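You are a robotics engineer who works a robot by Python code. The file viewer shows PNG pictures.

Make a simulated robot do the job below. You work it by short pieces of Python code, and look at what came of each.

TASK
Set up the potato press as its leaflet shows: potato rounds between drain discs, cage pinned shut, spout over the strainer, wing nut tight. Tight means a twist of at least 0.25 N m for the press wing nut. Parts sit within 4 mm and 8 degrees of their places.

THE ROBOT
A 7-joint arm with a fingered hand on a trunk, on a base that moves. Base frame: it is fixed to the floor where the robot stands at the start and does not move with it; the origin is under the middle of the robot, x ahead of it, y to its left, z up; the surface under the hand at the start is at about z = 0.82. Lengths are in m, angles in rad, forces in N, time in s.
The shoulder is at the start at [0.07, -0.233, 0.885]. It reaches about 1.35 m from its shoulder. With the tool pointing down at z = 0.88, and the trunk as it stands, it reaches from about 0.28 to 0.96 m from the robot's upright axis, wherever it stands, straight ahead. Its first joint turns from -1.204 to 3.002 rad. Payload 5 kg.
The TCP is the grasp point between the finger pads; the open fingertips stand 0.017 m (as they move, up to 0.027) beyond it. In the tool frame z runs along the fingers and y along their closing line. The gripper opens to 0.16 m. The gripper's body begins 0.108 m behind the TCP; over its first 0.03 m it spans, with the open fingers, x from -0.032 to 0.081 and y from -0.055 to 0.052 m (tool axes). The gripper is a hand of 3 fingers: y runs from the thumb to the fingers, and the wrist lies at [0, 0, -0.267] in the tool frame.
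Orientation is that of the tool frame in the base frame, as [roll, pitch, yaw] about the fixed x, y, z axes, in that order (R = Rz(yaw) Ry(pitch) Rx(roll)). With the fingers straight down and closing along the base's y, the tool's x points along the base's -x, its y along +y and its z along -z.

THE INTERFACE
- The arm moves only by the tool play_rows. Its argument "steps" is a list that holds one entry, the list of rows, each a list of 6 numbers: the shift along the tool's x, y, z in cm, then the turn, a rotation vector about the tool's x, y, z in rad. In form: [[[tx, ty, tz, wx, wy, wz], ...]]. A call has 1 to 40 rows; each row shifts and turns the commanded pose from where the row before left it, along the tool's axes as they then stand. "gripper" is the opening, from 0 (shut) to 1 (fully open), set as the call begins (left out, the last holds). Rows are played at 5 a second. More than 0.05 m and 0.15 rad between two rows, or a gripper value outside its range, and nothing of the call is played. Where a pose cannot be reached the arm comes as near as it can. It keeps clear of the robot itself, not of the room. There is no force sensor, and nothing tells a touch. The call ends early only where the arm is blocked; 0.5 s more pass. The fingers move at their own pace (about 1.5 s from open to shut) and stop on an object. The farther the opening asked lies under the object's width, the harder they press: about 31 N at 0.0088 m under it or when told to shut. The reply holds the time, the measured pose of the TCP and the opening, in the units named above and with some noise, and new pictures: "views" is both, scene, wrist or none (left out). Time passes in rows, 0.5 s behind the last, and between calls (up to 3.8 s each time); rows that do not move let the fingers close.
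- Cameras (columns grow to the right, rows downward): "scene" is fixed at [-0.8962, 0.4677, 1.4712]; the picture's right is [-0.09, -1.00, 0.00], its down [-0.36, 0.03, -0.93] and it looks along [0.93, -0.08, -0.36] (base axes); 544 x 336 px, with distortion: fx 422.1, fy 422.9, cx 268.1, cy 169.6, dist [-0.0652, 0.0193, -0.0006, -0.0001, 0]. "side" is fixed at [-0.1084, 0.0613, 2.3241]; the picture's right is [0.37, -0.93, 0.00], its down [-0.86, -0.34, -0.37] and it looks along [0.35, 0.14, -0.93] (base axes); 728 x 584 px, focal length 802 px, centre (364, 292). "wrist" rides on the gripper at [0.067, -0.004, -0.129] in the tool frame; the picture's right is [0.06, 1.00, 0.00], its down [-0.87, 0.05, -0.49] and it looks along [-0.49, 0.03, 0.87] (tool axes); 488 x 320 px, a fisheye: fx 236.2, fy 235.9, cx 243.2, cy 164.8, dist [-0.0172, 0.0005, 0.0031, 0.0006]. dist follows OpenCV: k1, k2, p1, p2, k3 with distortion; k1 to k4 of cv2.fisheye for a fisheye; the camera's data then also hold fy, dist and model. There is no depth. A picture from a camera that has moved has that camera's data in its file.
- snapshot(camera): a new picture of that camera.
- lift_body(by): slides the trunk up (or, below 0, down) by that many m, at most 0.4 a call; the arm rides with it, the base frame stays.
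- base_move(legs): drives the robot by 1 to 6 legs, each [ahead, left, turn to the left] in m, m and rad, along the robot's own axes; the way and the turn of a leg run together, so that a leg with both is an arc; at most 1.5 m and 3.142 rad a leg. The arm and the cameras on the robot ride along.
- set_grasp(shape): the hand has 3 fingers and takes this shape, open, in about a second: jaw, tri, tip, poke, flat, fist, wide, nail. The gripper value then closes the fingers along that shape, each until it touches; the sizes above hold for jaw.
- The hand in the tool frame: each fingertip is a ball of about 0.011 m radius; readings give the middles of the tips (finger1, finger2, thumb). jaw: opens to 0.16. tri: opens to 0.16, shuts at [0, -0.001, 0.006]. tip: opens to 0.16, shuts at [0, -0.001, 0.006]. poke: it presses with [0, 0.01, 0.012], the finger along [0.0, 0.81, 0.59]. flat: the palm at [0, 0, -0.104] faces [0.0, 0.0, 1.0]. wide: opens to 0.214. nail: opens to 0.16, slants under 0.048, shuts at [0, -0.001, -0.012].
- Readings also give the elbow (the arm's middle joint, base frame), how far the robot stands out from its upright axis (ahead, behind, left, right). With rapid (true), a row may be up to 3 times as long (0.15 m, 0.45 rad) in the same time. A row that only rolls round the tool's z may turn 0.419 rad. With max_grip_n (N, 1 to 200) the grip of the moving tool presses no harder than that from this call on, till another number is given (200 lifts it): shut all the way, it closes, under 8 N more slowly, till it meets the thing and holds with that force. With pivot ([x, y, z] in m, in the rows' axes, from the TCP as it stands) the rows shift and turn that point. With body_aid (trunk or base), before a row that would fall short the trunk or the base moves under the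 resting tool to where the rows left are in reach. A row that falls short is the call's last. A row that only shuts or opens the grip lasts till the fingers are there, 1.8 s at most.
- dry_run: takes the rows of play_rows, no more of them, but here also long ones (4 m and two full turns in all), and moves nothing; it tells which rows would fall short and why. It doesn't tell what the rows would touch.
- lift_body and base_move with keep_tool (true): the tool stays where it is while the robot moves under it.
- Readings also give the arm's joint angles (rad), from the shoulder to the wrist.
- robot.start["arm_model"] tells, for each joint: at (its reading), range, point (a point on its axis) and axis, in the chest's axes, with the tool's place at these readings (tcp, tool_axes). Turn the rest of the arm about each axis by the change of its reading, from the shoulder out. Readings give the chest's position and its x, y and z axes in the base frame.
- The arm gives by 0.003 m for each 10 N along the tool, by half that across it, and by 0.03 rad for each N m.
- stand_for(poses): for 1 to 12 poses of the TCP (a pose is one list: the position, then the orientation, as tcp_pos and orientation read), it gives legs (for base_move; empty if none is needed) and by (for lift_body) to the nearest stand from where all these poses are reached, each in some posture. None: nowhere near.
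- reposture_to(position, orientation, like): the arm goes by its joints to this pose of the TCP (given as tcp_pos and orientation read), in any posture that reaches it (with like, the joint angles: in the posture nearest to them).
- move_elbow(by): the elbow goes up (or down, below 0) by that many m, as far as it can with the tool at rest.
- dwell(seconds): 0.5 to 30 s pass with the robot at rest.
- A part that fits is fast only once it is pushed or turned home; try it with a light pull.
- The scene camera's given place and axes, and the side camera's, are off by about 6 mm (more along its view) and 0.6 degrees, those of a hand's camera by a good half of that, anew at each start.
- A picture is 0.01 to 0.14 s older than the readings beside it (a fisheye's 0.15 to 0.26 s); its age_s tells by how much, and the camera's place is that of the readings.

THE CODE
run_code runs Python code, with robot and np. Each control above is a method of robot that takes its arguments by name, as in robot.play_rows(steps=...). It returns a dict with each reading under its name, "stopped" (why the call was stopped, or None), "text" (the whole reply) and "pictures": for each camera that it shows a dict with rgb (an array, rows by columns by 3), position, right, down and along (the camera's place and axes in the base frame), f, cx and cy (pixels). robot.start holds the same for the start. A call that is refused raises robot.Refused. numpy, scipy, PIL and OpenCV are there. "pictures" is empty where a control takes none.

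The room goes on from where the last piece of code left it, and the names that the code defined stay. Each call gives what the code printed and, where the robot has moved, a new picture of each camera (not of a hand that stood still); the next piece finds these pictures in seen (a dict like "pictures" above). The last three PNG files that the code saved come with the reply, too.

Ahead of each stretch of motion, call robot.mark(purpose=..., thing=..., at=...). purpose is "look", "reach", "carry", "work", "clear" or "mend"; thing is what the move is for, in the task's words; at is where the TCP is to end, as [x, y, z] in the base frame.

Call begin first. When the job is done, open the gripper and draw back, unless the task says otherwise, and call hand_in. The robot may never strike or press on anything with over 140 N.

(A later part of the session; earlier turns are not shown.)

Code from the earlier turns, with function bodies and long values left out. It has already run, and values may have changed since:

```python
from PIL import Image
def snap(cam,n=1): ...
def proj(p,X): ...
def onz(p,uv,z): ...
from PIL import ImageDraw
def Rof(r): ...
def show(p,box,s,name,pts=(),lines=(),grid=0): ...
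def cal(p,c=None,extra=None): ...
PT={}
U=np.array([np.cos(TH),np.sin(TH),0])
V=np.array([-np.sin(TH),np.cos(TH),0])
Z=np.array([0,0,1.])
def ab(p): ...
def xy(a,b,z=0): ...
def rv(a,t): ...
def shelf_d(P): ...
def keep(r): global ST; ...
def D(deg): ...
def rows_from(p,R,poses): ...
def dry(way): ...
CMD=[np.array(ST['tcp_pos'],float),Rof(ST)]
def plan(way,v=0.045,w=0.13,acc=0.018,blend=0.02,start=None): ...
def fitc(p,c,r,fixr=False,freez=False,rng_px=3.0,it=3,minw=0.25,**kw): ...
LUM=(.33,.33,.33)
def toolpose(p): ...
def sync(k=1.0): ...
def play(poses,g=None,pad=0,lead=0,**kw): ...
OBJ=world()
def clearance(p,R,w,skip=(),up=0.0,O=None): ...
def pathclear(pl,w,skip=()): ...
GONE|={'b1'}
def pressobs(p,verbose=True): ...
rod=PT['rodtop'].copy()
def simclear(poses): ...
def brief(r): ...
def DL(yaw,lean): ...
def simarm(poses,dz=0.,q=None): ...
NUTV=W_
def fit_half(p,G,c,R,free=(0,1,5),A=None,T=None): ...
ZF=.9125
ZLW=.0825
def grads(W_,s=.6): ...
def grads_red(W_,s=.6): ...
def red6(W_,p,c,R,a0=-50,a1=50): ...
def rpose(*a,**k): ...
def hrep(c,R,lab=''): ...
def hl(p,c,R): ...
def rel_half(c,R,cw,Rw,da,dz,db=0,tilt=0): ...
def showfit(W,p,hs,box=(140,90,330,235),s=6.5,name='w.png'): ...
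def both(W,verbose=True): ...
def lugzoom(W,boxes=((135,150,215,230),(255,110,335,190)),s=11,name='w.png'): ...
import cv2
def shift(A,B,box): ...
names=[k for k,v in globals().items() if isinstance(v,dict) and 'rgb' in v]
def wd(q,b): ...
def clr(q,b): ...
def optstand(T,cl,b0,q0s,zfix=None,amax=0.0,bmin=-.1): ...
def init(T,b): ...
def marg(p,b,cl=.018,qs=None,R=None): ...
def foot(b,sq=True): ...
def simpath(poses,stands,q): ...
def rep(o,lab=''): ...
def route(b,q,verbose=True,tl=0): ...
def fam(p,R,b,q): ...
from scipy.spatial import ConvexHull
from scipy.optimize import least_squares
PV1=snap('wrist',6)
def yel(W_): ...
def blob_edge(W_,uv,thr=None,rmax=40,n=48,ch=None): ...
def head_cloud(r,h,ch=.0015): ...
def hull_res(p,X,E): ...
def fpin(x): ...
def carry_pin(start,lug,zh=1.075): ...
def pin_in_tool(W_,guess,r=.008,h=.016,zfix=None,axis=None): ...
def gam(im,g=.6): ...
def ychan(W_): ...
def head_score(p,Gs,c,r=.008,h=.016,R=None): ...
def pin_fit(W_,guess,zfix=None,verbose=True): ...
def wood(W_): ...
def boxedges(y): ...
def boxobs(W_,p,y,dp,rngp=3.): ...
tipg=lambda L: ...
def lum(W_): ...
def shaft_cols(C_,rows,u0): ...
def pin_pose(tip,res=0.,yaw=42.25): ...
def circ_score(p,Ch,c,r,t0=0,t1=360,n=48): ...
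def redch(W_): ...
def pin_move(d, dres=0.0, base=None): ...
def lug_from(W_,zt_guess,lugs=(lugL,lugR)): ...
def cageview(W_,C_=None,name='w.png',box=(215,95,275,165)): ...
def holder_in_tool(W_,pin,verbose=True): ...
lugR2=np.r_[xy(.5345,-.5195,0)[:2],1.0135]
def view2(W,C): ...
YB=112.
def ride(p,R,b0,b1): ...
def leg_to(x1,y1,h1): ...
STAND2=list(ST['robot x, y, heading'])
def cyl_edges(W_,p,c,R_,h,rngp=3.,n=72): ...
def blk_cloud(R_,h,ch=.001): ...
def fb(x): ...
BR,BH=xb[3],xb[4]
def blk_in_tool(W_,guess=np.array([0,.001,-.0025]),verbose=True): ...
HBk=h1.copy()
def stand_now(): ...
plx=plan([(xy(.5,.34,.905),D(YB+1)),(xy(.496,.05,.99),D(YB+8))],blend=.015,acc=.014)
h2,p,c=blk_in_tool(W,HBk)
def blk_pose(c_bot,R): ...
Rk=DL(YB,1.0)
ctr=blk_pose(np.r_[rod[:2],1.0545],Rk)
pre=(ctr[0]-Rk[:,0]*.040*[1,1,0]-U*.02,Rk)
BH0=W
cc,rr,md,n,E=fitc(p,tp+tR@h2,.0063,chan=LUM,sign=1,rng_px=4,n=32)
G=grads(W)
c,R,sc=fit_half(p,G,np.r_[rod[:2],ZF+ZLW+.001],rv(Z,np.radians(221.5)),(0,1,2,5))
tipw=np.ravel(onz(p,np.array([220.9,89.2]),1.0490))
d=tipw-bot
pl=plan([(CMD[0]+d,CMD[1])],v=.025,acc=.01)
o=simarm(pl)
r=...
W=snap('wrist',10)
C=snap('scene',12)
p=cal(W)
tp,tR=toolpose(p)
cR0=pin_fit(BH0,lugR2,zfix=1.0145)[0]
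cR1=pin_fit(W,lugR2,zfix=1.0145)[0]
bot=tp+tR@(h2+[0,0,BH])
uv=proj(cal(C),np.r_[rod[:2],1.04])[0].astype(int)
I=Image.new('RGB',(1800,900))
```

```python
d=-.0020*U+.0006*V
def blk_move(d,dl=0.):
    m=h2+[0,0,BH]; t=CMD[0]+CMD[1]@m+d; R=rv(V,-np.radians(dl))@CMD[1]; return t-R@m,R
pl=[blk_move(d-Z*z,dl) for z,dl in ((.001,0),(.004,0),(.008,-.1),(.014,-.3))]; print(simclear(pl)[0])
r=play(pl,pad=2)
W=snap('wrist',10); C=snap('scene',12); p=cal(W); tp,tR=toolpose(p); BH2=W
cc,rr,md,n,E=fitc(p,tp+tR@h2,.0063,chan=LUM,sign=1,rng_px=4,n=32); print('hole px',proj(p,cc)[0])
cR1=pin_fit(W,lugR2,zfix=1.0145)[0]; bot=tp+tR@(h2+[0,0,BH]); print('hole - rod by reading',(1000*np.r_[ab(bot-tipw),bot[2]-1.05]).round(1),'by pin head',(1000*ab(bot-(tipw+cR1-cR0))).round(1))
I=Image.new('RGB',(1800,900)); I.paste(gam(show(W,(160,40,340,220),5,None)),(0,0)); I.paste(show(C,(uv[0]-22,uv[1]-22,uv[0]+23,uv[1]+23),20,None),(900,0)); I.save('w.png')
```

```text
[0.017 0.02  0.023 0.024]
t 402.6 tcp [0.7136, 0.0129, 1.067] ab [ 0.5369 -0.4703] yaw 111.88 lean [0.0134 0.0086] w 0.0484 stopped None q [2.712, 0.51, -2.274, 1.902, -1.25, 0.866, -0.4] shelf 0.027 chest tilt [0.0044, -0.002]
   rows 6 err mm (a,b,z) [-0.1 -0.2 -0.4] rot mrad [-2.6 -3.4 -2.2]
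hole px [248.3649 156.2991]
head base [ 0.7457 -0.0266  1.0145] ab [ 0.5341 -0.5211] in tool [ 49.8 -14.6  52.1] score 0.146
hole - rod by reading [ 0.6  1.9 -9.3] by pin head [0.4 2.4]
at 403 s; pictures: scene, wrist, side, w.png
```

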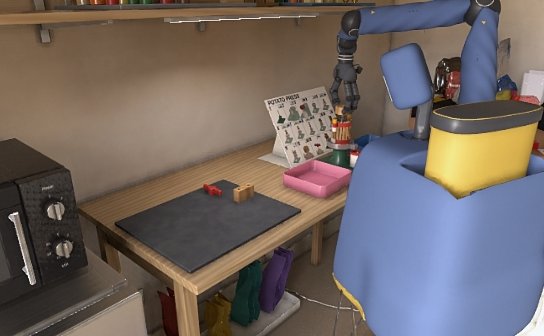

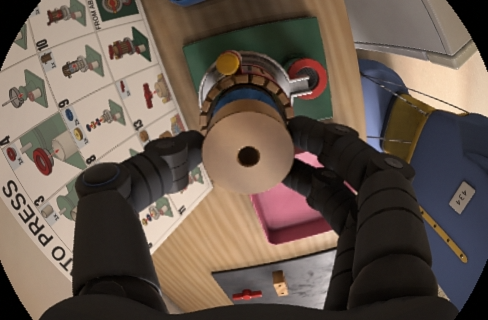

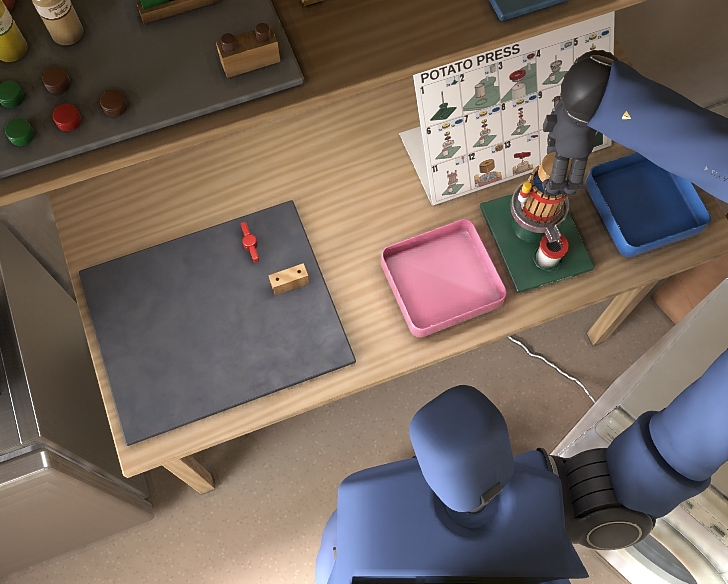

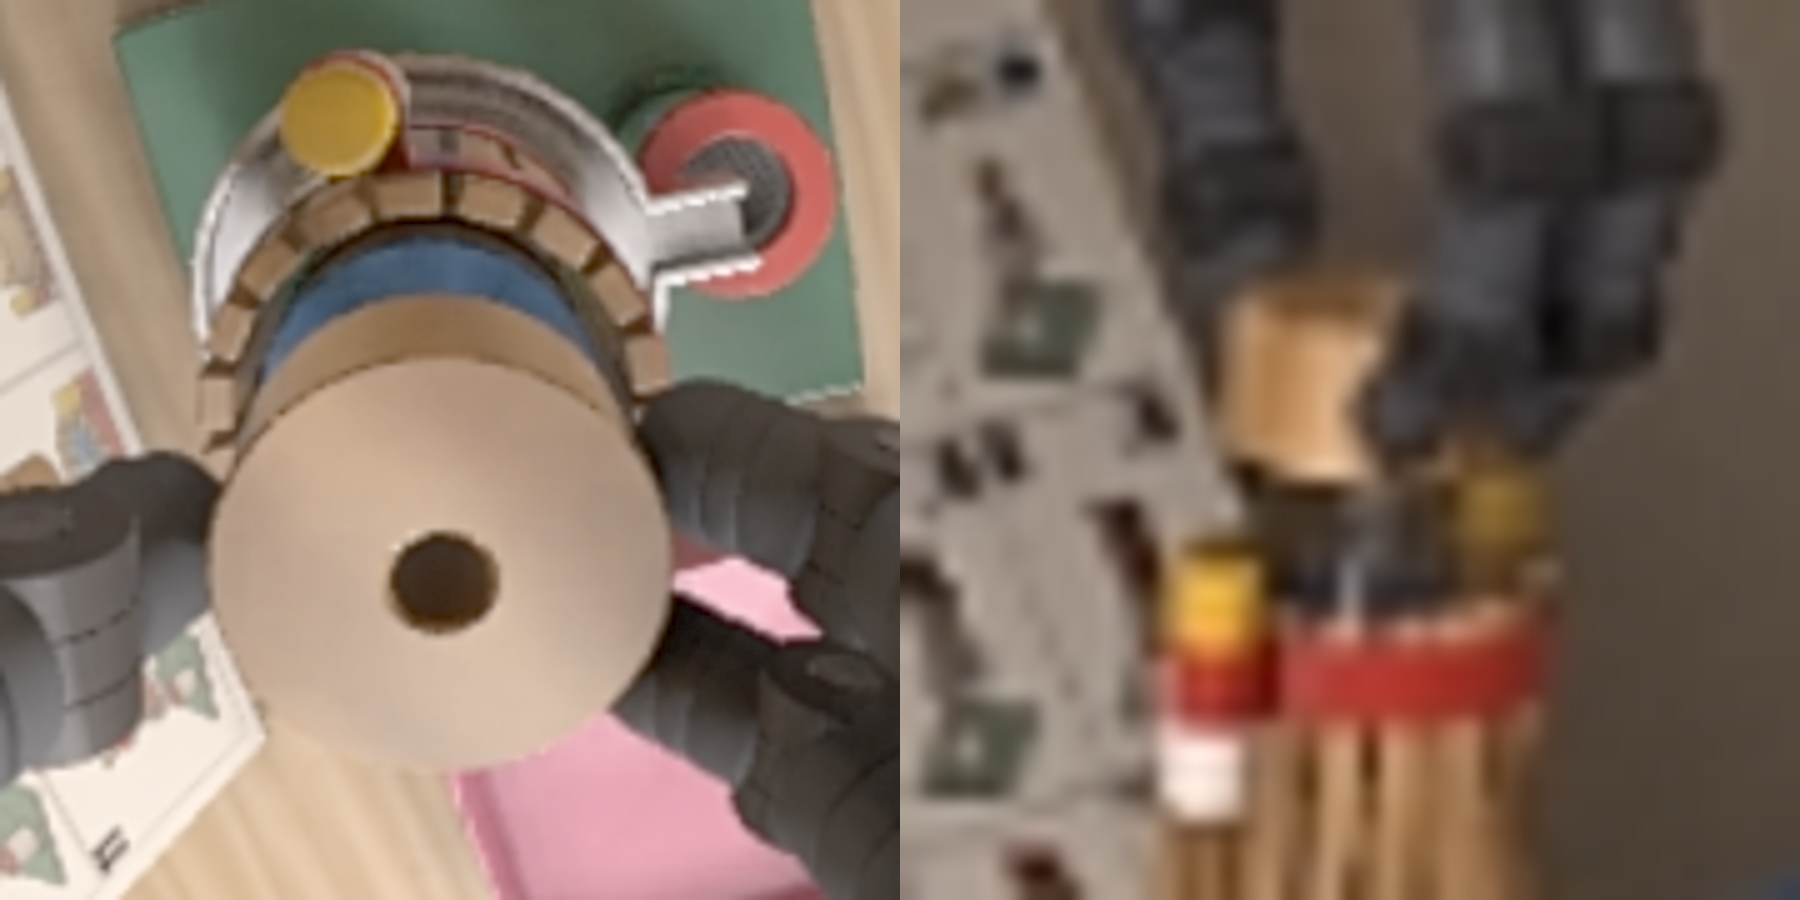

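```python
dz=1.0670-1.0385
pl=[blk_move(-V*db-U*.0002-Z*dz*t,dl) for t,db,dl in ((.2,.001,-.15),(.45,.0014,-.35),(.7,.0014,-.55),(.9,.0014,-.7),(1,.0014,-.7))]; print(simclear(pl)[0],pathclear(pl,.049,skip=('rod',)))
print([clearance(pl[-1][0],pl[-1][1],w,skip=('rod','whiteP','redP','stack')) for w in (.049,.06,.07)])
r=play(pl,pad=2)
W=snap('wrist',10); C=snap('scene',12); p=cal(W); tp,tR=toolpose(p); BH3=W
I=Image.new('RGB',(1800,900)); I.paste(gam(show(W,(160,40,340,220),5,None)),(0,0)); I.paste(show(C,(uv[0]-22,uv[1]-22,uv[0]+23,uv[1]+23),20,None),(900,0)); I.save('w.png')
```

```text
[0.026 0.027 0.029 0.031 0.032] [(0.0262, 'pinL'), (0.0198, 'redP'), (0.0128, 'redP'), (0.0072, 'redP'), (0.0044, 'redP')]
[(0.0157, 'pinL'), (0.0184, 'pinL'), (0.0213, 'pinL')]
t 404.1 tcp [0.7133, 0.013, 1.0373] ab [ 0.5367 -0.47  ] yaw 111.88 lean [0.0011 0.0015] w 0.0484 stopped None q [2.674, 0.522, -2.269, 1.927, -1.232, 0.831, -0.375] shelf 0.035 chest tilt [0.0044, -0.002]
   rows 7 err mm (a,b,z) [-0.4  1.5 -1.6] rot mrad [ 0.4 -1.8 -2.2]
at 404 s; pictures: scene, wrist, side, w.png
```

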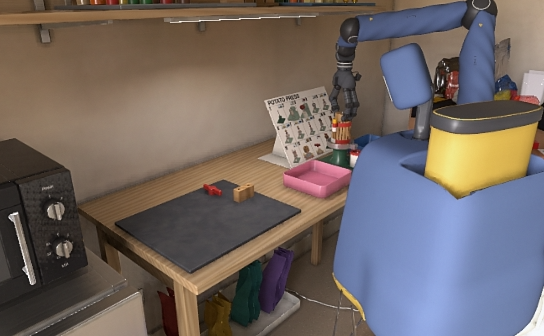

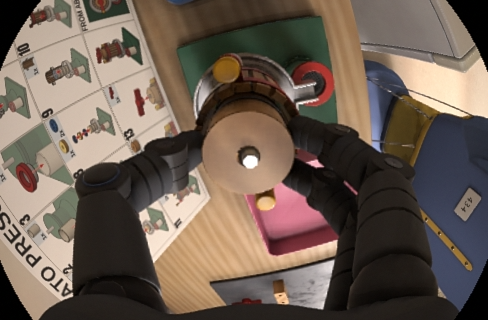

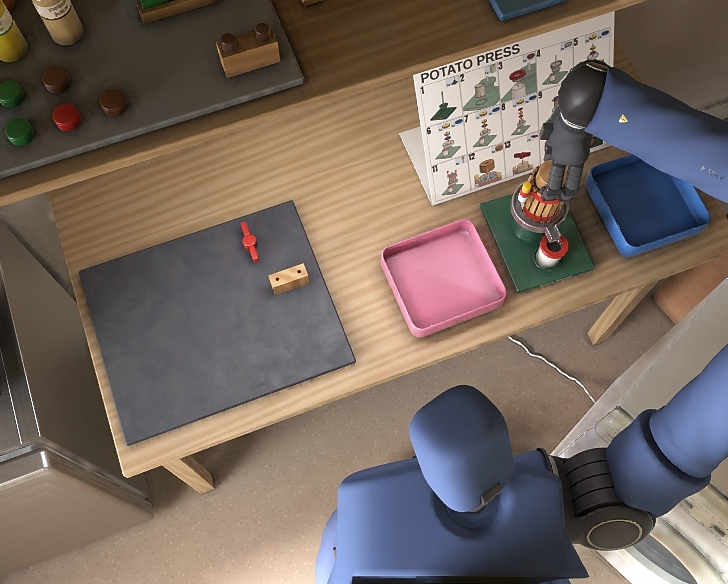

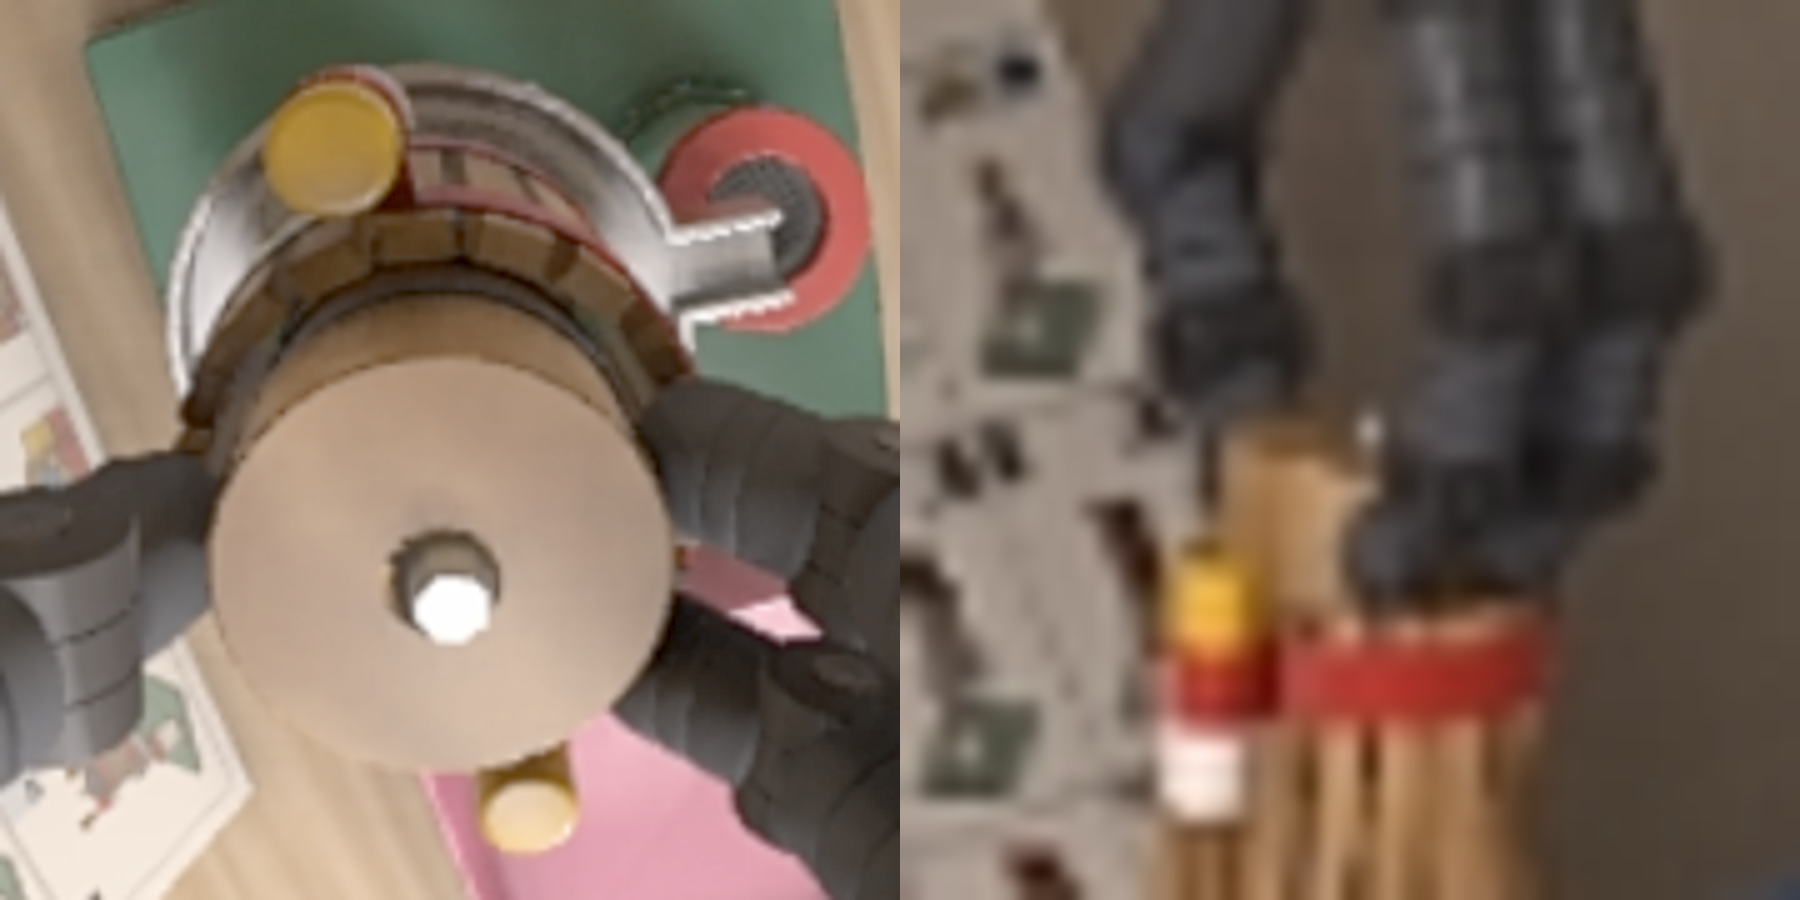

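```python
robot.mark(purpose='clear',thing='press block',at=[float(v) for v in CMD[0]+Z*.03])
r=play([],g=.068,pad=2); print(ST['fingertips'])
W=snap('wrist',10); C=snap('scene',12); p=cal(W); tp,tR=toolpose(p); BH4=W
for zt in (1.036,1.038,1.040):
    cc,rr,md,n,E=fitc(p,np.r_[rod[:2],zt],BR,rng_px=4,chan=LUM); print(zt,ab(cc),round(rr,5),round(md,2),n)
cc0,rr0,md,n,E=fitc(cal(BH3),toolpose(cal(BH3))[0]+toolpose(cal(BH3))[1]@h2,BR,rng_px=4,chan=LUM); print('before',cc0,rr0,md,n)
I=Image.new('RGB',(1800,900)); I.paste(gam(show(W,(185,85,315,215),6.9,None)),(0,0)); I.paste(show(C,(uv[0]-22,uv[1]-22,uv[0]+23,uv[1]+23),20,None),(900,0)); I.save('w.png')
I=Image.new('RGB',(1800,900)); 
for i,W_ in enumerate((NUTV,PV1)):
    pn=cal(W_); u,v=proj(pn,PT['nut'])[0].astype(int); I.paste(gam(show(W_,(u-75,v-75,u+75,v+75),6,None)),(900*i,0))
I.save('a.png')
```

```text
t 405.5 tcp [0.7135, 0.0131, 1.0375] ab [ 0.537 -0.47 ] yaw 111.88 lean [0.0011 0.0015] w 0.0674 stopped None q [2.674, 0.522, -2.269, 1.927, -1.232, 0.831, -0.375] shelf 0.034 chest tilt [0.0044, -0.002]
   rows 2 err mm (a,b,z) [-0.2  1.5 -1.4] rot mrad [ 0.4 -1.8 -2.2]
[[0.0149, 0.0439, 0.0064], [-0.0153, 0.044, 0.005], [0.0001, -0.0458, 0.0042]]
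1.036 [ 0.5352 -0.4711] 0.02784 0.2 54
1.038 [ 0.535 -0.472] 0.02742 0.23 55
1.04 [ 0.5348 -0.473 ] 0.02699 0.23 55
before [0.7133 0.0103 1.0427] 0.027516022378034407 0.18933465991055984 52
at 406 s; pictures: scene, wrist, side, w.png, a.png
```

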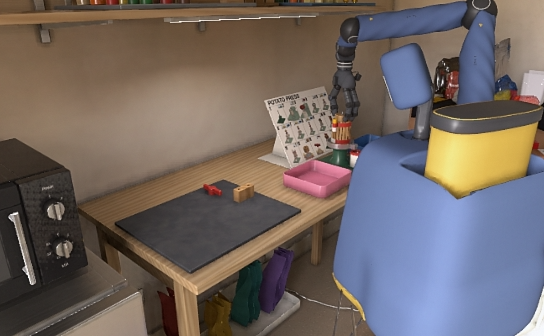

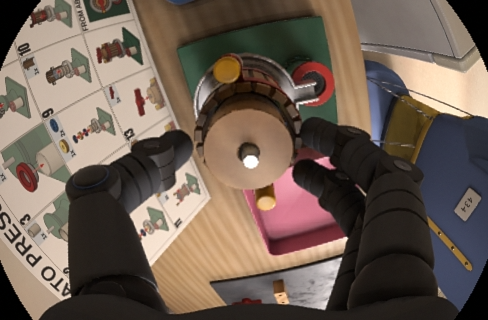

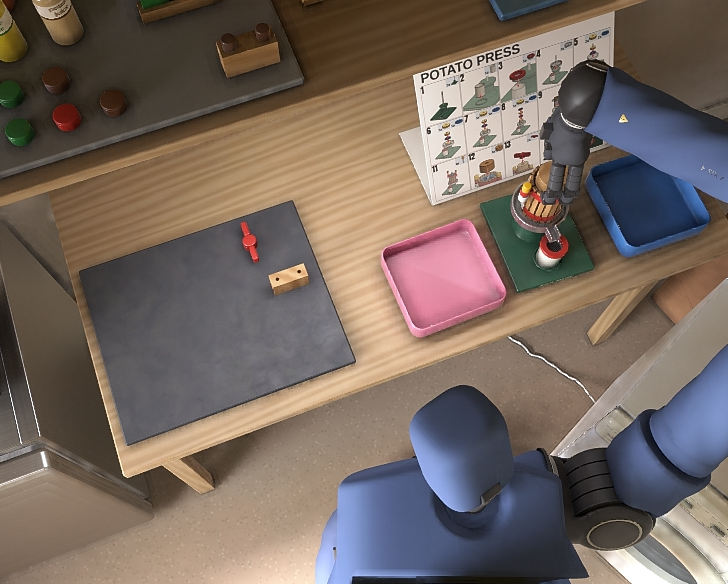

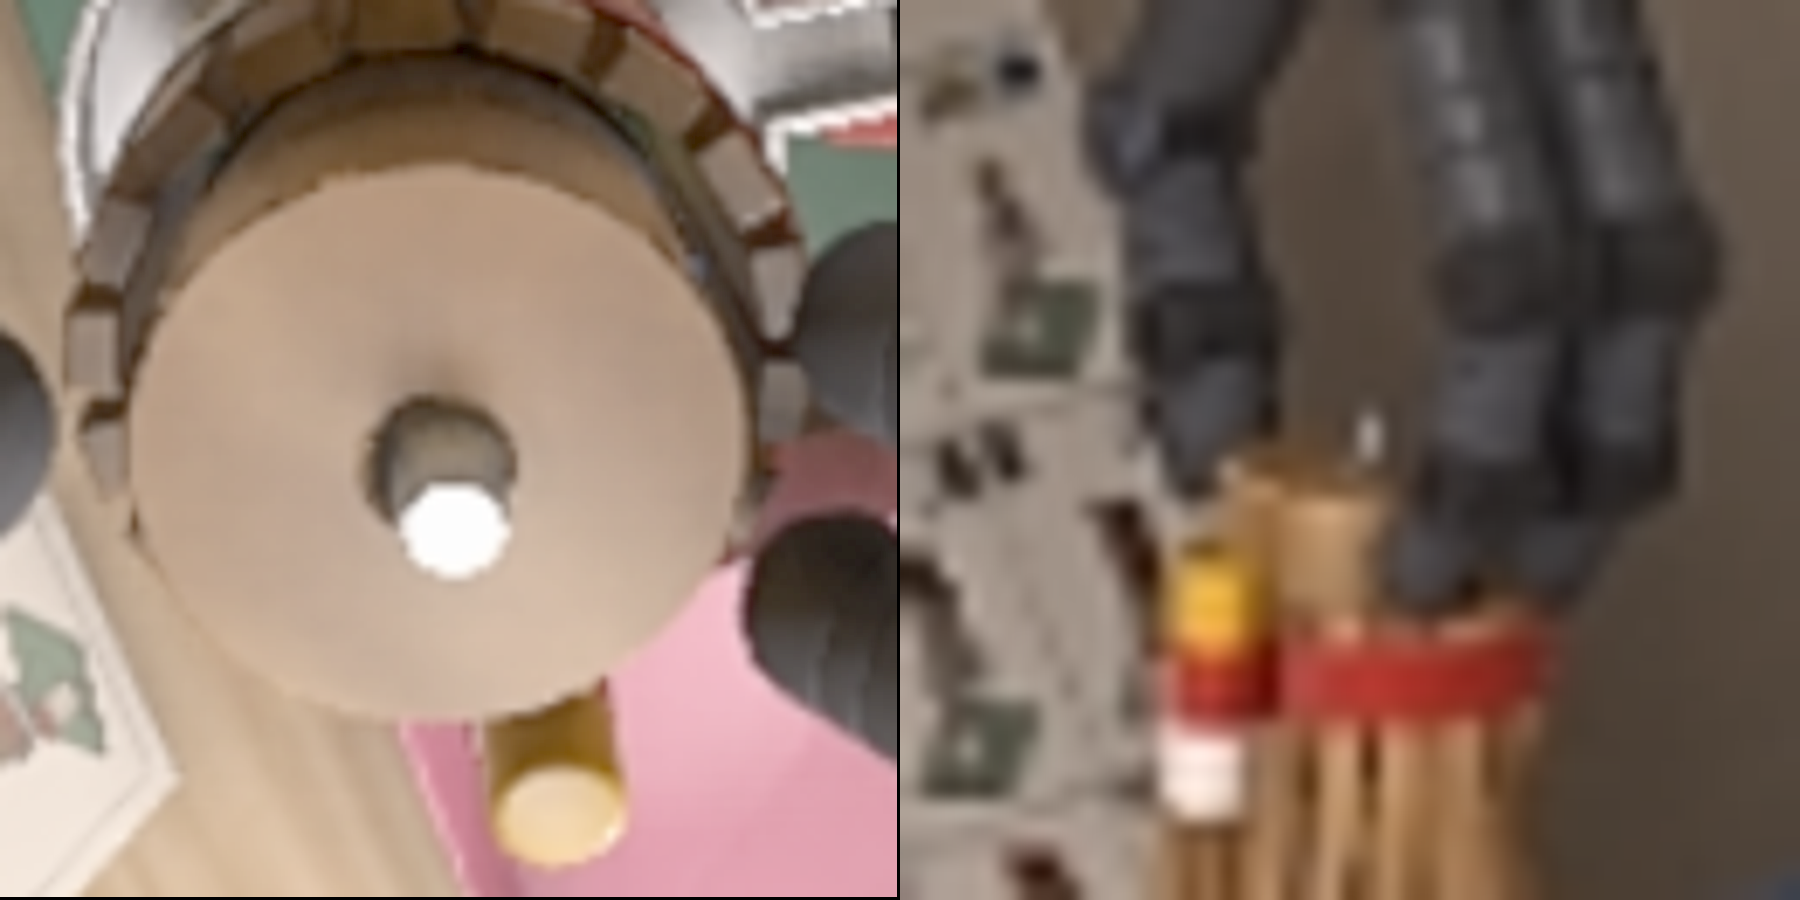

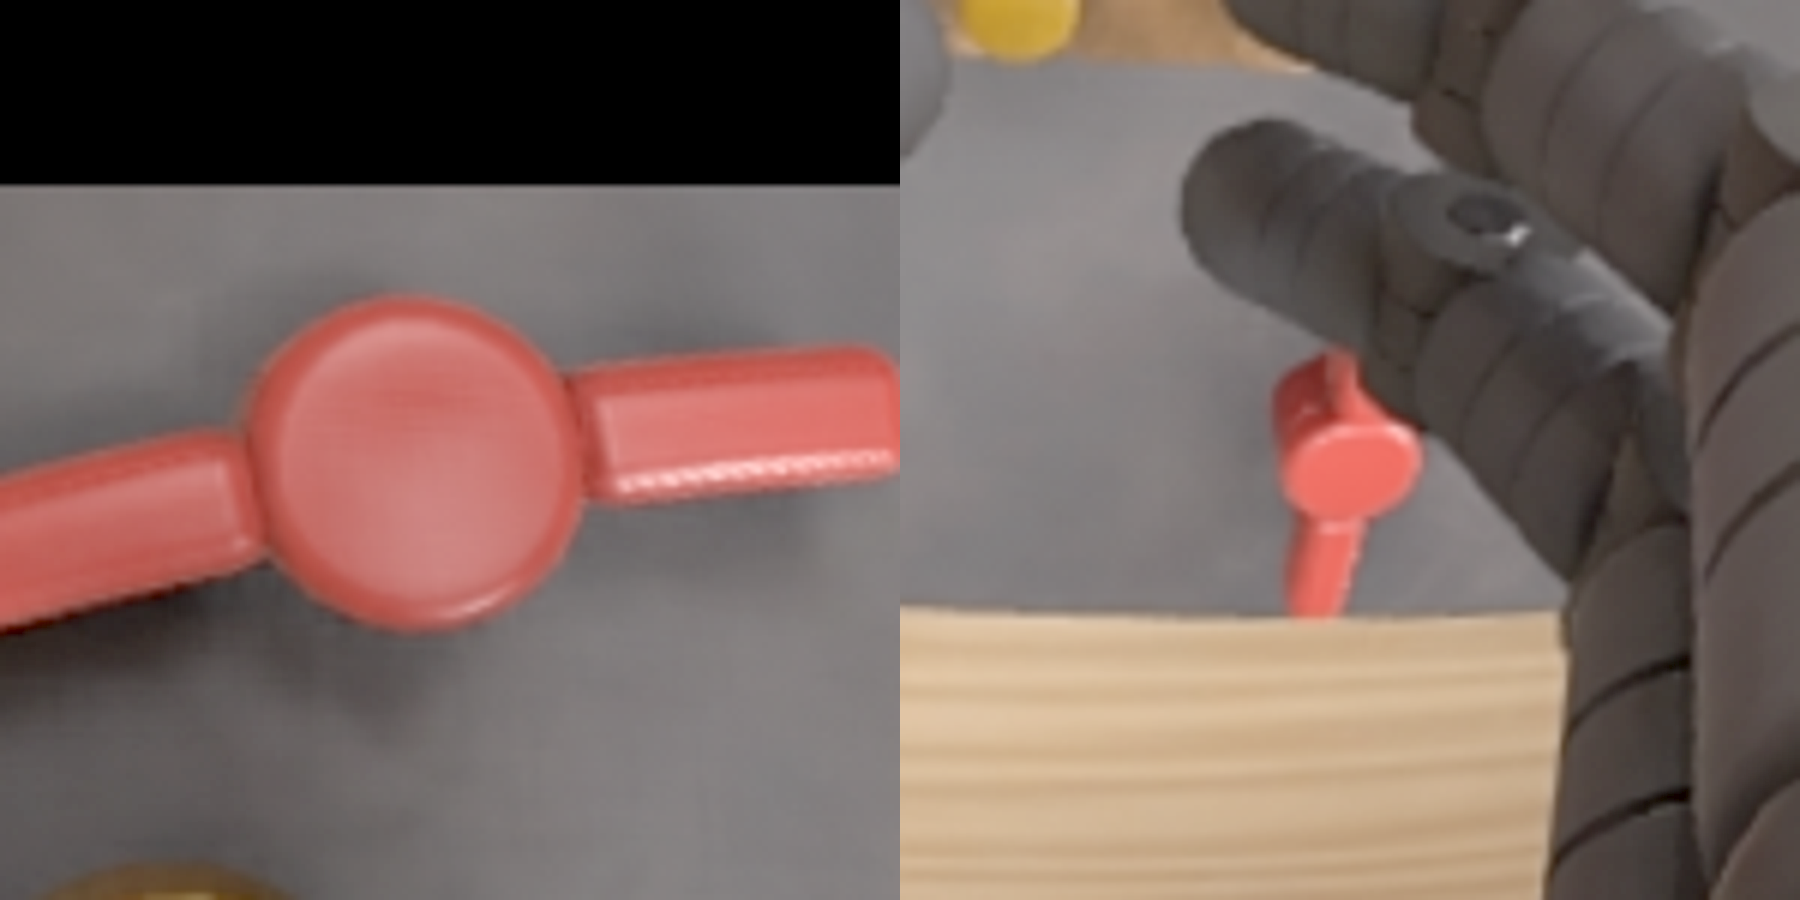

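```python
ZB=1.0375
t_=np.linspace(0,2*np.pi,72,endpoint=False); OBJ['blockP']=np.concatenate([np.c_[rod[0]+r_*np.cos(t_),rod[1]+r_*np.sin(t_),0*t_+z_] for r_,z_ in [(r_,ZB) for r_ in np.arange(.007,.0285,.003)]+[(.028,z_) for z_ in np.arange(1.018,ZB,.003)]])
def redness(W_):
    f=W_.get('f32',W_['rgb']).astype(float); return (f[...,0]-1.25*f[...,1])
def nut_parts(g):
    R_,H,Lw,Tw,Hw=g[:5]; ch=.0015; t=np.linspace(0,2*np.pi,64,endpoint=False); c=np.c_[np.cos(t),np.sin(t),0*t]
    hub=np.concatenate([c*(R_-ch),c*(R_-.3*ch)-[0,0,.3*ch],c*R_-[0,0,ch],c*R_-[0,0,H-ch],c*(R_-ch)-[0,0,H]])
    w=[]
    for sx in (-1,1):
        for sy in (-1,1):
            for z0,sz in ((0,1),(-Hw,-1)):
                for e in np.eye(3).tolist()+[[.7,.7,0],[.7,0,.7],[0,.7,.7],[.58,.58,.58]]: w.append([sx*(Lw-ch+ch*e[0]),sy*(Tw/2-ch+ch*e[1]),z0-sz*ch+sz*ch*e[2]])
    return hub,np.array(w)
def red_contour(W_,uv,rad):
    Ch=redness(W_); u0,v0=max(0,int(uv[0]-rad)),max(0,int(uv[1]-rad)); sub=Ch[v0:int(uv[1]+rad),u0:int(uv[0]+rad)].astype(np.float32)
    up=cv2.resize(sub,None,fx=6,fy=6,interpolation=cv2.INTER_CUBIC); mx=cv2.dilate(up,np.ones((25,25))); mn=cv2.erode(up,np.ones((25,25)))
    m=((up>(mx+mn)/2)&(mx>12)&(mx-mn>20)&(mn<2))|((mn>=2)&(up>2))|((up>12)&(mx-mn<=20))
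    n,lab=cv2.connectedComponents(m.astype(np.uint8)); k=lab[int((uv[1]-v0+.5)*6),int((uv[0]-u0+.5)*6)]
    cs,_=cv2.findContours((lab==k).astype(np.uint8),cv2.RETR_EXTERNAL,cv2.CHAIN_APPROX_NONE); c=max(cs,key=len)[:,0].astype(float)
    c=c[(c[:,0]>2)&(c[:,1]>2)&(c[:,0]<up.shape[1]-3)&(c[:,1]<up.shape[0]-3)]
    return ((c+.5)/6-.5+[u0,v0])[::max(1,len(c)//110)]
def nut_res(p,E,top,Rn,g):
    hub,w=nut_parts(g); return np.minimum(hull_res(p,top+hub@Rn.T,E),hull_res(p,top+w@Rn.T,E))
NV=[]
for n in names+['PV0','PG1','QG1','QG4','QG7','QG6','PH0','QH0','BH0']:
    q_=globals()[n]
    if q_['rgb'].shape[1]!=488 or q_.get('cal'): continue
    pc=cal(q_); uv=proj(pc,PT['nut'])[0]; d=np.linalg.norm(pc['position']-PT['nut'])
    if 30<uv[0]<458 and 25<uv[1]<290 and d<.24 and np.dot(PT['nut']-pc['position'],pc['along'])>0 and redness(q_)[int(uv[1]),int(uv[0])]>20: NV.append((round(float(d),3),n,uv))
NV.sort(key=lambda x:x[0]); print([(a,b) for a,b,c in NV])
I=Image.new('RGB',(1800,1200)); NE={}
for i,(d,n,uv) in enumerate(NV[:24]):
    q_=globals()[n]; rad=int(236*.058/d); E=red_contour(q_,uv,rad); NE[n]=E; u,v=uv.astype(int); im=show(q_,(u-rad,v-rad,u+rad,v+rad),150/rad,None); dr=ImageDraw.Draw(im)
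    for e in E: x_,y_=(e[0]+.5-u+rad)*150/rad,(e[1]+.5-v+rad)*150/rad; dr.point((x_,y_),fill=(0,255,0))
    dr.text((3,3),n); I.paste(im,(300*(i%6),300*(i//6)))
I.save('a.png')
```

```text
[(0.116, 'NUTV'), (0.172, 'W31'), (0.18, 'W27'), (0.181, 'W24'), (0.181, 'W24a'), (0.181, 'W25'), (0.182, 'W26'), (0.185, 'W30'), (0.194, 'Wa'), (0.195, 'Wb'), (0.197, 'W32'), (0.204, 'W28'), (0.219, 'W23'), (0.222, 'W29')]
at 406 s; pictures: a.png
```

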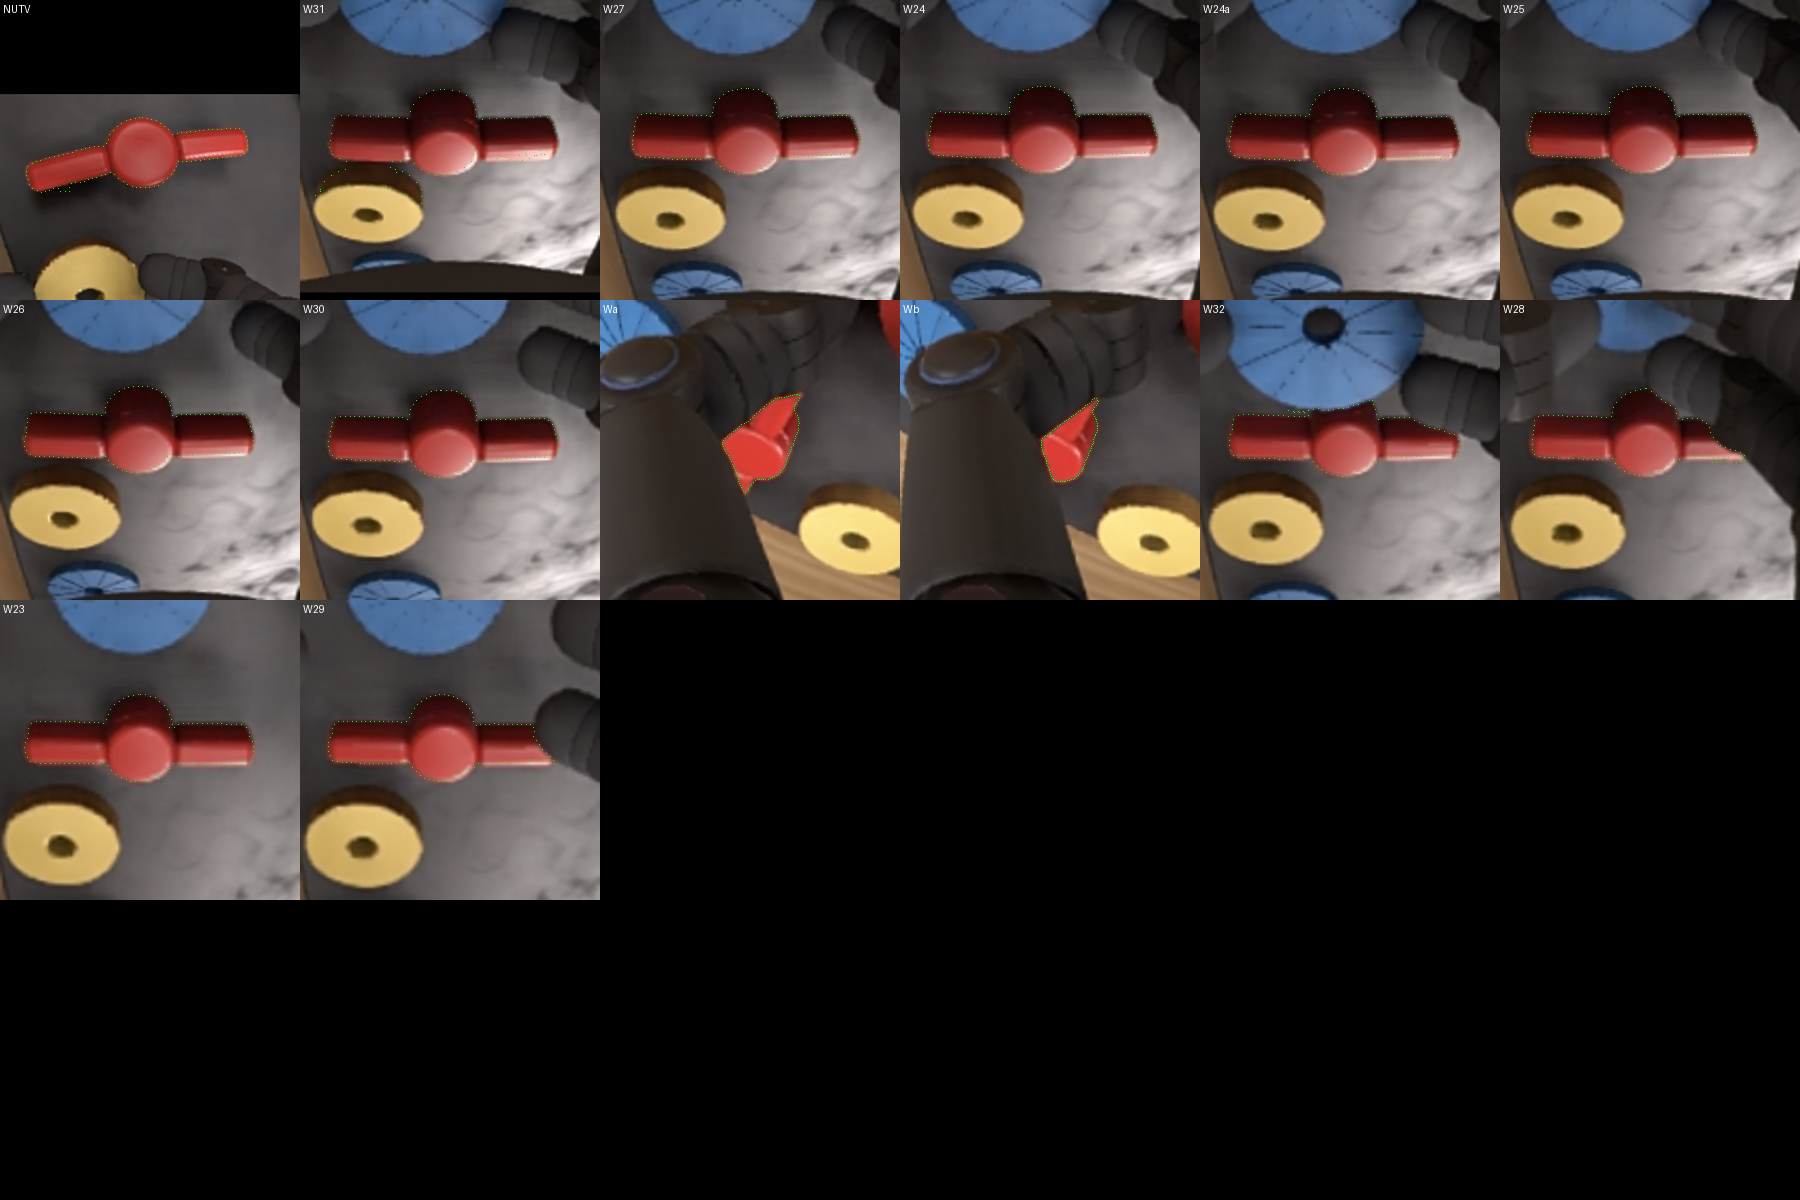

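```python
use=['NUTV','W27','W24','W26','W30','W23']
for n in ('QG4','QG6','QG1'):
    q_=globals()[n]; pc=cal(q_); uv=proj(pc,PT['nut'])[0]; NE[n]=red_contour(q_,uv,55); use.append(n)
PN=[cal(globals()[n]) for n in use]
def fn(x):
    r=[x[9:]/.0012,[(x[2]-x[5]-.831)/.001]]
    for j,n in enumerate(use): r.append(np.tanh(nut_res(PN[j],NE[n],x[:3]+x[9+3*j:12+3*j],rv(Z,x[3]),x[4:9])/.8)*.8/1.)
    return np.concatenate(r)
x0=np.r_[PT['nut'][:2],.855,np.radians(42.25),.0133,.024,.045,.010,.016,np.zeros(3*len(use))]
s=least_squares(fn,x0,x_scale=np.r_[.001,.001,.001,.02,np.full(len(x0)-4,.001)]); xn=s.x
print(xn[:3].round(4),ab(xn[:3]),np.degrees(xn[3]).round(2),(1000*xn[4:9]).round(2),np.sqrt(np.mean(s.fun**2)).round(2)); print((1000*np.sqrt(np.diag(np.linalg.inv(s.jac.T@s.jac)))[:9]).round(2)); print((xn[9:].reshape(-1,3)*1000).round(1).tolist())
NG=xn[4:9].copy(); NTOP=xn[:3].copy(); NDIR=np.degrees(xn[3])
def nut_lines(p,top,Rn):
    L=[]
    for X in nut_parts(NG):
        P=proj(p,top+X@Rn.T); H=ConvexHull(P); L.append(P[np.r_[H.vertices,H.vertices[0]]])
    return L
I=Image.new('RGB',(1800,600))
for i,j in enumerate((0,1,6)):
    p_=PN[j]; top=NTOP+xn[9+3*j:12+3*j]; u,v=proj(p_,top)[0].astype(int); rad=[100,60,50][i]
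    I.paste(gam(show(globals()[use[j]],(u-rad,v-rad,u+rad,v+rad),300/rad,None,lines=nut_lines(p_,top,rv(Z,xn[3])))),(600*i,0))
I.save('a.png')
```

```text
[0.4579 0.5329 0.8536] [0.6973 0.0866] 42.51 [13.57 24.13 43.82 10.37 15.39] 0.46
[0.44 0.52 0.59 1.99 0.09 0.29 0.2  0.2  0.26]
[[-0.2, -0.0, -0.0], [-0.5, -0.9, -0.4], [0.5, -0.5, -0.8], [1.8, -0.1, -0.4], [-0.5, 0.2, -0.3], [0.7, 1.0, -0.0], [-0.8, 0.6, 0.2], [-0.3, 0.4, 0.3], [-0.7, -0.6, -0.8]]
at 406 s; pictures: a.png
```

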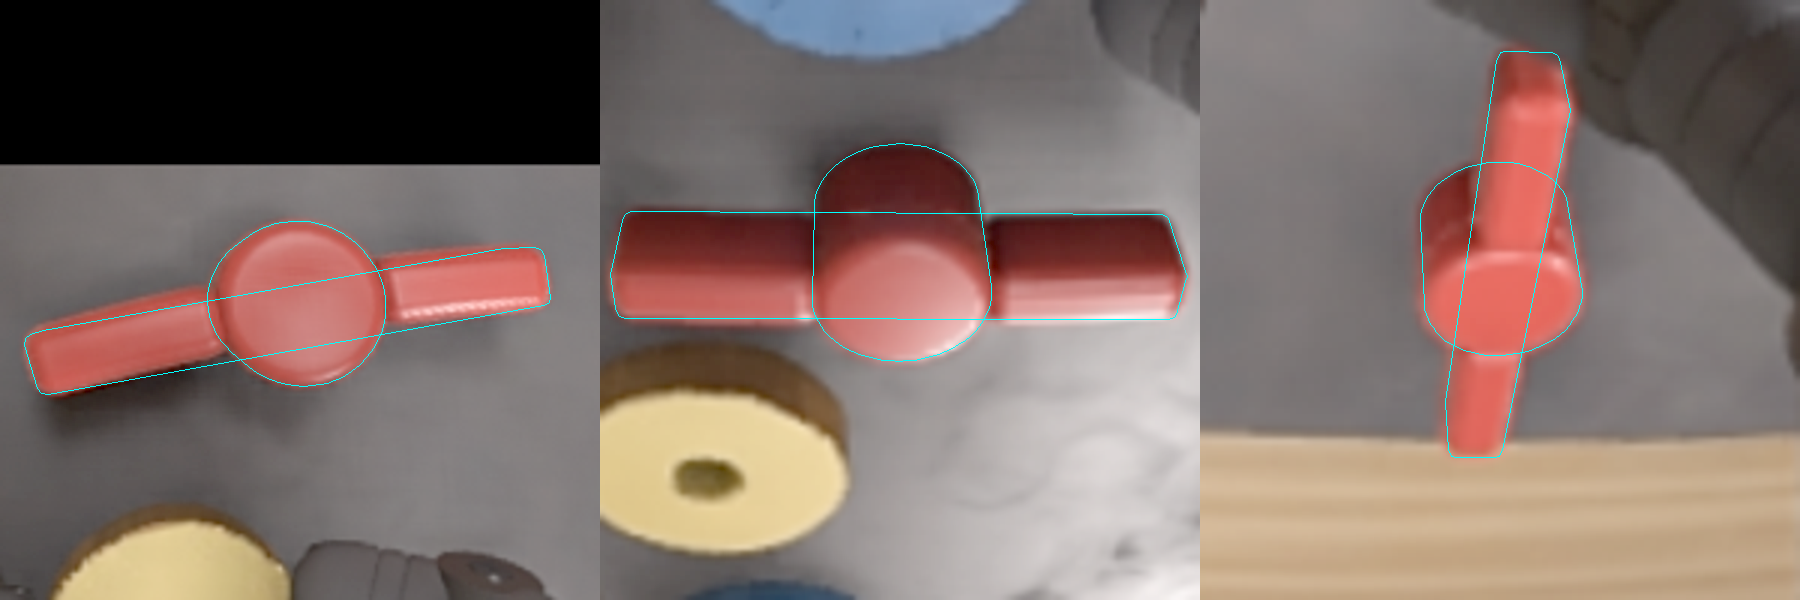

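```python
def nut_parts(g):
    R_,H,Lw,Tw,Hw=g[:5]; ch=.0015; t=np.linspace(0,2*np.pi,64,endpoint=False); c=np.c_[np.cos(t),np.sin(t),0*t]
    hub=np.concatenate([c*(R_-ch),c*(R_-.3*ch)-[0,0,.3*ch],c*R_-[0,0,ch],c*R_-[0,0,H-ch],c*(R_-ch)-[0,0,H]])
    def seg(x0,x1,end):
        w=[]
        for sy in (-1,1):
            for z0,sz in ((0,1),(-Hw,-1)):
                for e in ((1,0),(0,1),(.7,.7)):
                    for xx in (x0,x1-(np.sign(x1)*ch if end else 0)): w.append([xx,sy*(Tw/2-ch+ch*e[0]),z0-sz*ch+sz*ch*e[1]])
                if end:
                    for e in ((1,0,0),(.7,.7,0),(.7,0,.7),(.58,.58,.58)): w.append([x1-np.sign(x1)*ch*(1-e[0]),sy*(Tw/2-ch+ch*e[1]),z0-sz*ch+sz*ch*e[2]])
        return np.array(w)
    return [hub]+[seg(s*a,s*b,e) for s in (-1,1) for a,b,e in ((.008,.029,False),(.025,Lw,True))]
def nut_res(p,E,top,Rn,g): return np.min([hull_res(p,top+X@Rn.T,E) for X in nut_parts(g)],axis=0)
s=least_squares(fn,xn,x_scale=np.r_[.001,.001,.001,.02,np.full(len(x0)-4,.001)]); xn=s.x
print(xn[:3].round(4),ab(xn[:3]),np.degrees(xn[3]).round(2),(1000*xn[4:9]).round(2),np.sqrt(np.mean(s.fun**2)).round(2))
NG=xn[4:9].copy(); NTOP=xn[:3].copy(); NDIR=np.degrees(xn[3])
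OBJ['nutP']=NTOP+np.concatenate([nut_parts(NG)[0]]+[np.array([[x_,y_,z_] for x_ in np.arange(-.044,.0441,.002) for y_ in (-.005,0,.005) for z_ in (0,-.005,-.01,-.015)])])@rv(Z,xn[3]).T; GONE.add('nut')
YN=NDIR+180; Rn_=D(YN); sync(.6)
hov=np.r_[NTOP[:2],.886]-Rn_[:,1]*.0024
way=[(CMD[0]+Z*.022,CMD[1]),(xy(.525,-.39,1.06),D(120)),(xy(.55,-.22,.99),D(160)),(xy(.655,-.03,.915),D(200)),(hov+Z*.008,D(YN)),(hov,Rn_)]
pl=plan(way,blend=.008,acc=.011,w=.14); o=simarm(pl); print(len(pl),np.round([x[0] for x in o],3),o[-1][1].round(2)); print(pathclear(pl,.068)); print(dry(pl+[(hov-Z*.034,Rn_)]))
```

```text
[0.458  0.5329 0.8533] [0.6973 0.0865] 42.39 [13.6  23.69 43.75 10.8  15.21] 0.45
19 [0.028 0.027 0.035 0.041 0.047 0.051 0.055 0.06  0.065 0.065 0.066 0.065 0.064 0.064 0.064 0.065 0.067 0.07  0.073] [ 2.46 -0.36 -2.08  1.49 -0.71  0.88 -1.49]
[(0.0057, 'blockP'), (0.0073, 'blockP'), (0.0107, 'blockP'), (0.0243, 'blockP'), (0.0379, 'pinL'), (0.0632, 'pinL'), (0.0831, 'pinL'), (0.106, 'pinL'), (0.1054, 'pink'), (0.0912, 'pink'), (0.0771, 'pink'), (0.0634, 'pink'), (0.0603, 'pink'), (0.0654, 'holder'), (0.0522, 'nutP'), (0.0331, 'nutP'), (0.0299, 'nutP'), (0.0305, 'nutP'), (0.0293, 'nutP')]
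would fall short: row 18 (row 18: the arm would meet the robot's body; short by 0.022 m and 0.07 rad; another posture of the arm reaches the last pose; with body_aid the robot looks for a place from which the rows are in reach)
at 406 s; pictures: scene, wrist, side
```

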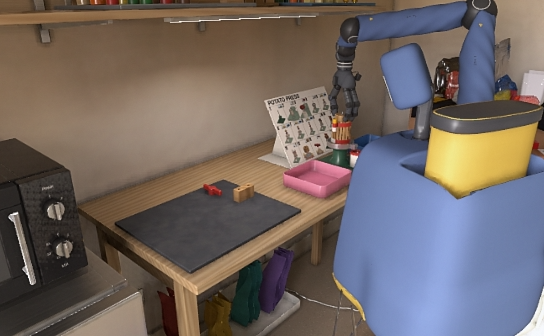

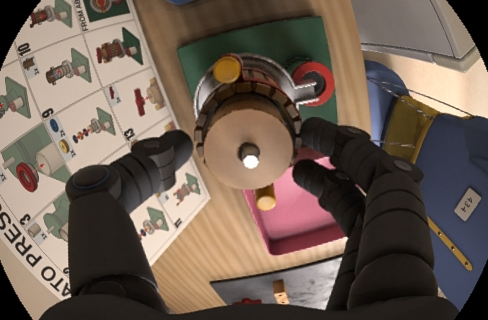

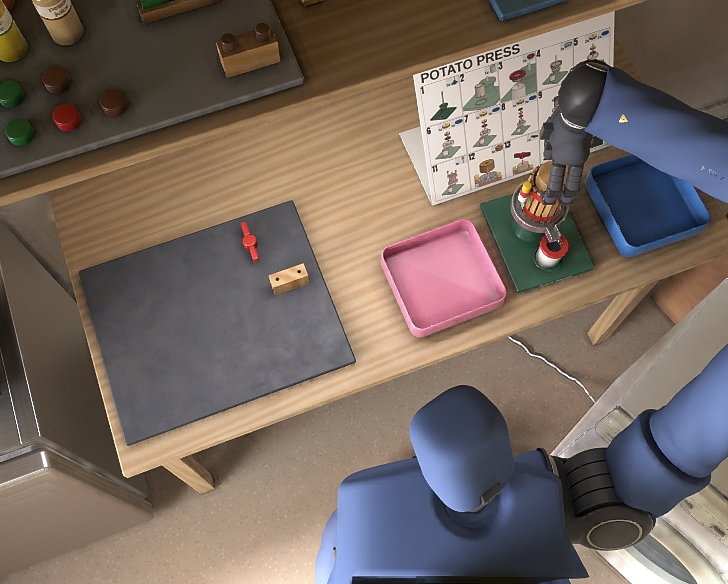

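```python
def nut_way(yn,y0=112):
    Rn_=D(yn); hov=np.r_[NTOP[:2],.886]-Rn_[:,1]*.0024; f=lambda t:D(y0+(yn-y0)*t)
    return [(CMD[0]+Z*.022,CMD[1]),(xy(.525,-.39,1.06),f(.07)),(xy(.55,-.22,.99),f(.43)),(xy(.655,-.03,.915),f(.8)),(hov+Z*.008,Rn_),(hov,Rn_)]
for yn in (NDIR,NDIR+180):
    way=nut_way(yn); pl=plan(way,blend=.008,acc=.011,w=.14); pl2=pl+[(way[-1][0]-Z*.017,way[-1][1]),(way[-1][0]-Z*.035,way[-1][1])]; o=simarm(pl2)
    print(yn,len(pl),[x[1][:2].round(2).tolist() for x in o[-7:]],o[-1][1].round(2)); print(dry(pl2))
print(robot.dry_run(steps=[rows_from(np.array(ST['tcp_pos']),Rof(ST),pl2[:16])])['text'])
```

```text
42.388327628228254 18 [[2.31, -0.12], [2.29, -0.19], [2.28, -0.25], [2.27, -0.29], [2.26, -0.3], [2.24, -0.3], [2.22, -0.3]] [ 2.22 -0.3  -1.86  1.45 -1.15  0.67  1.43]
every row is in reach
222.38832762822824 19 [[2.48, -0.18], [2.47, -0.25], [2.47, -0.31], [2.47, -0.35], [2.46, -0.36], [2.45, -0.36], [2.43, -0.37]] [ 2.43 -0.37 -2.09  1.5  -0.7   0.83 -1.47]
would fall short: row 18 (row 18: the arm would meet the robot's body; short by 0.022 m and 0.07 rad; another posture of the arm reaches the last pose; with body_aid the robot looks for a place from which the rows are in reach)
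every row is in reach
fingertips at the last pose, as now bent (base frame): [[0.515, 0.452, 0.897], [0.489, 0.436, 0.897], [0.454, 0.519, 0.898]]
at 406 s; pictures: scene, wrist, side
```

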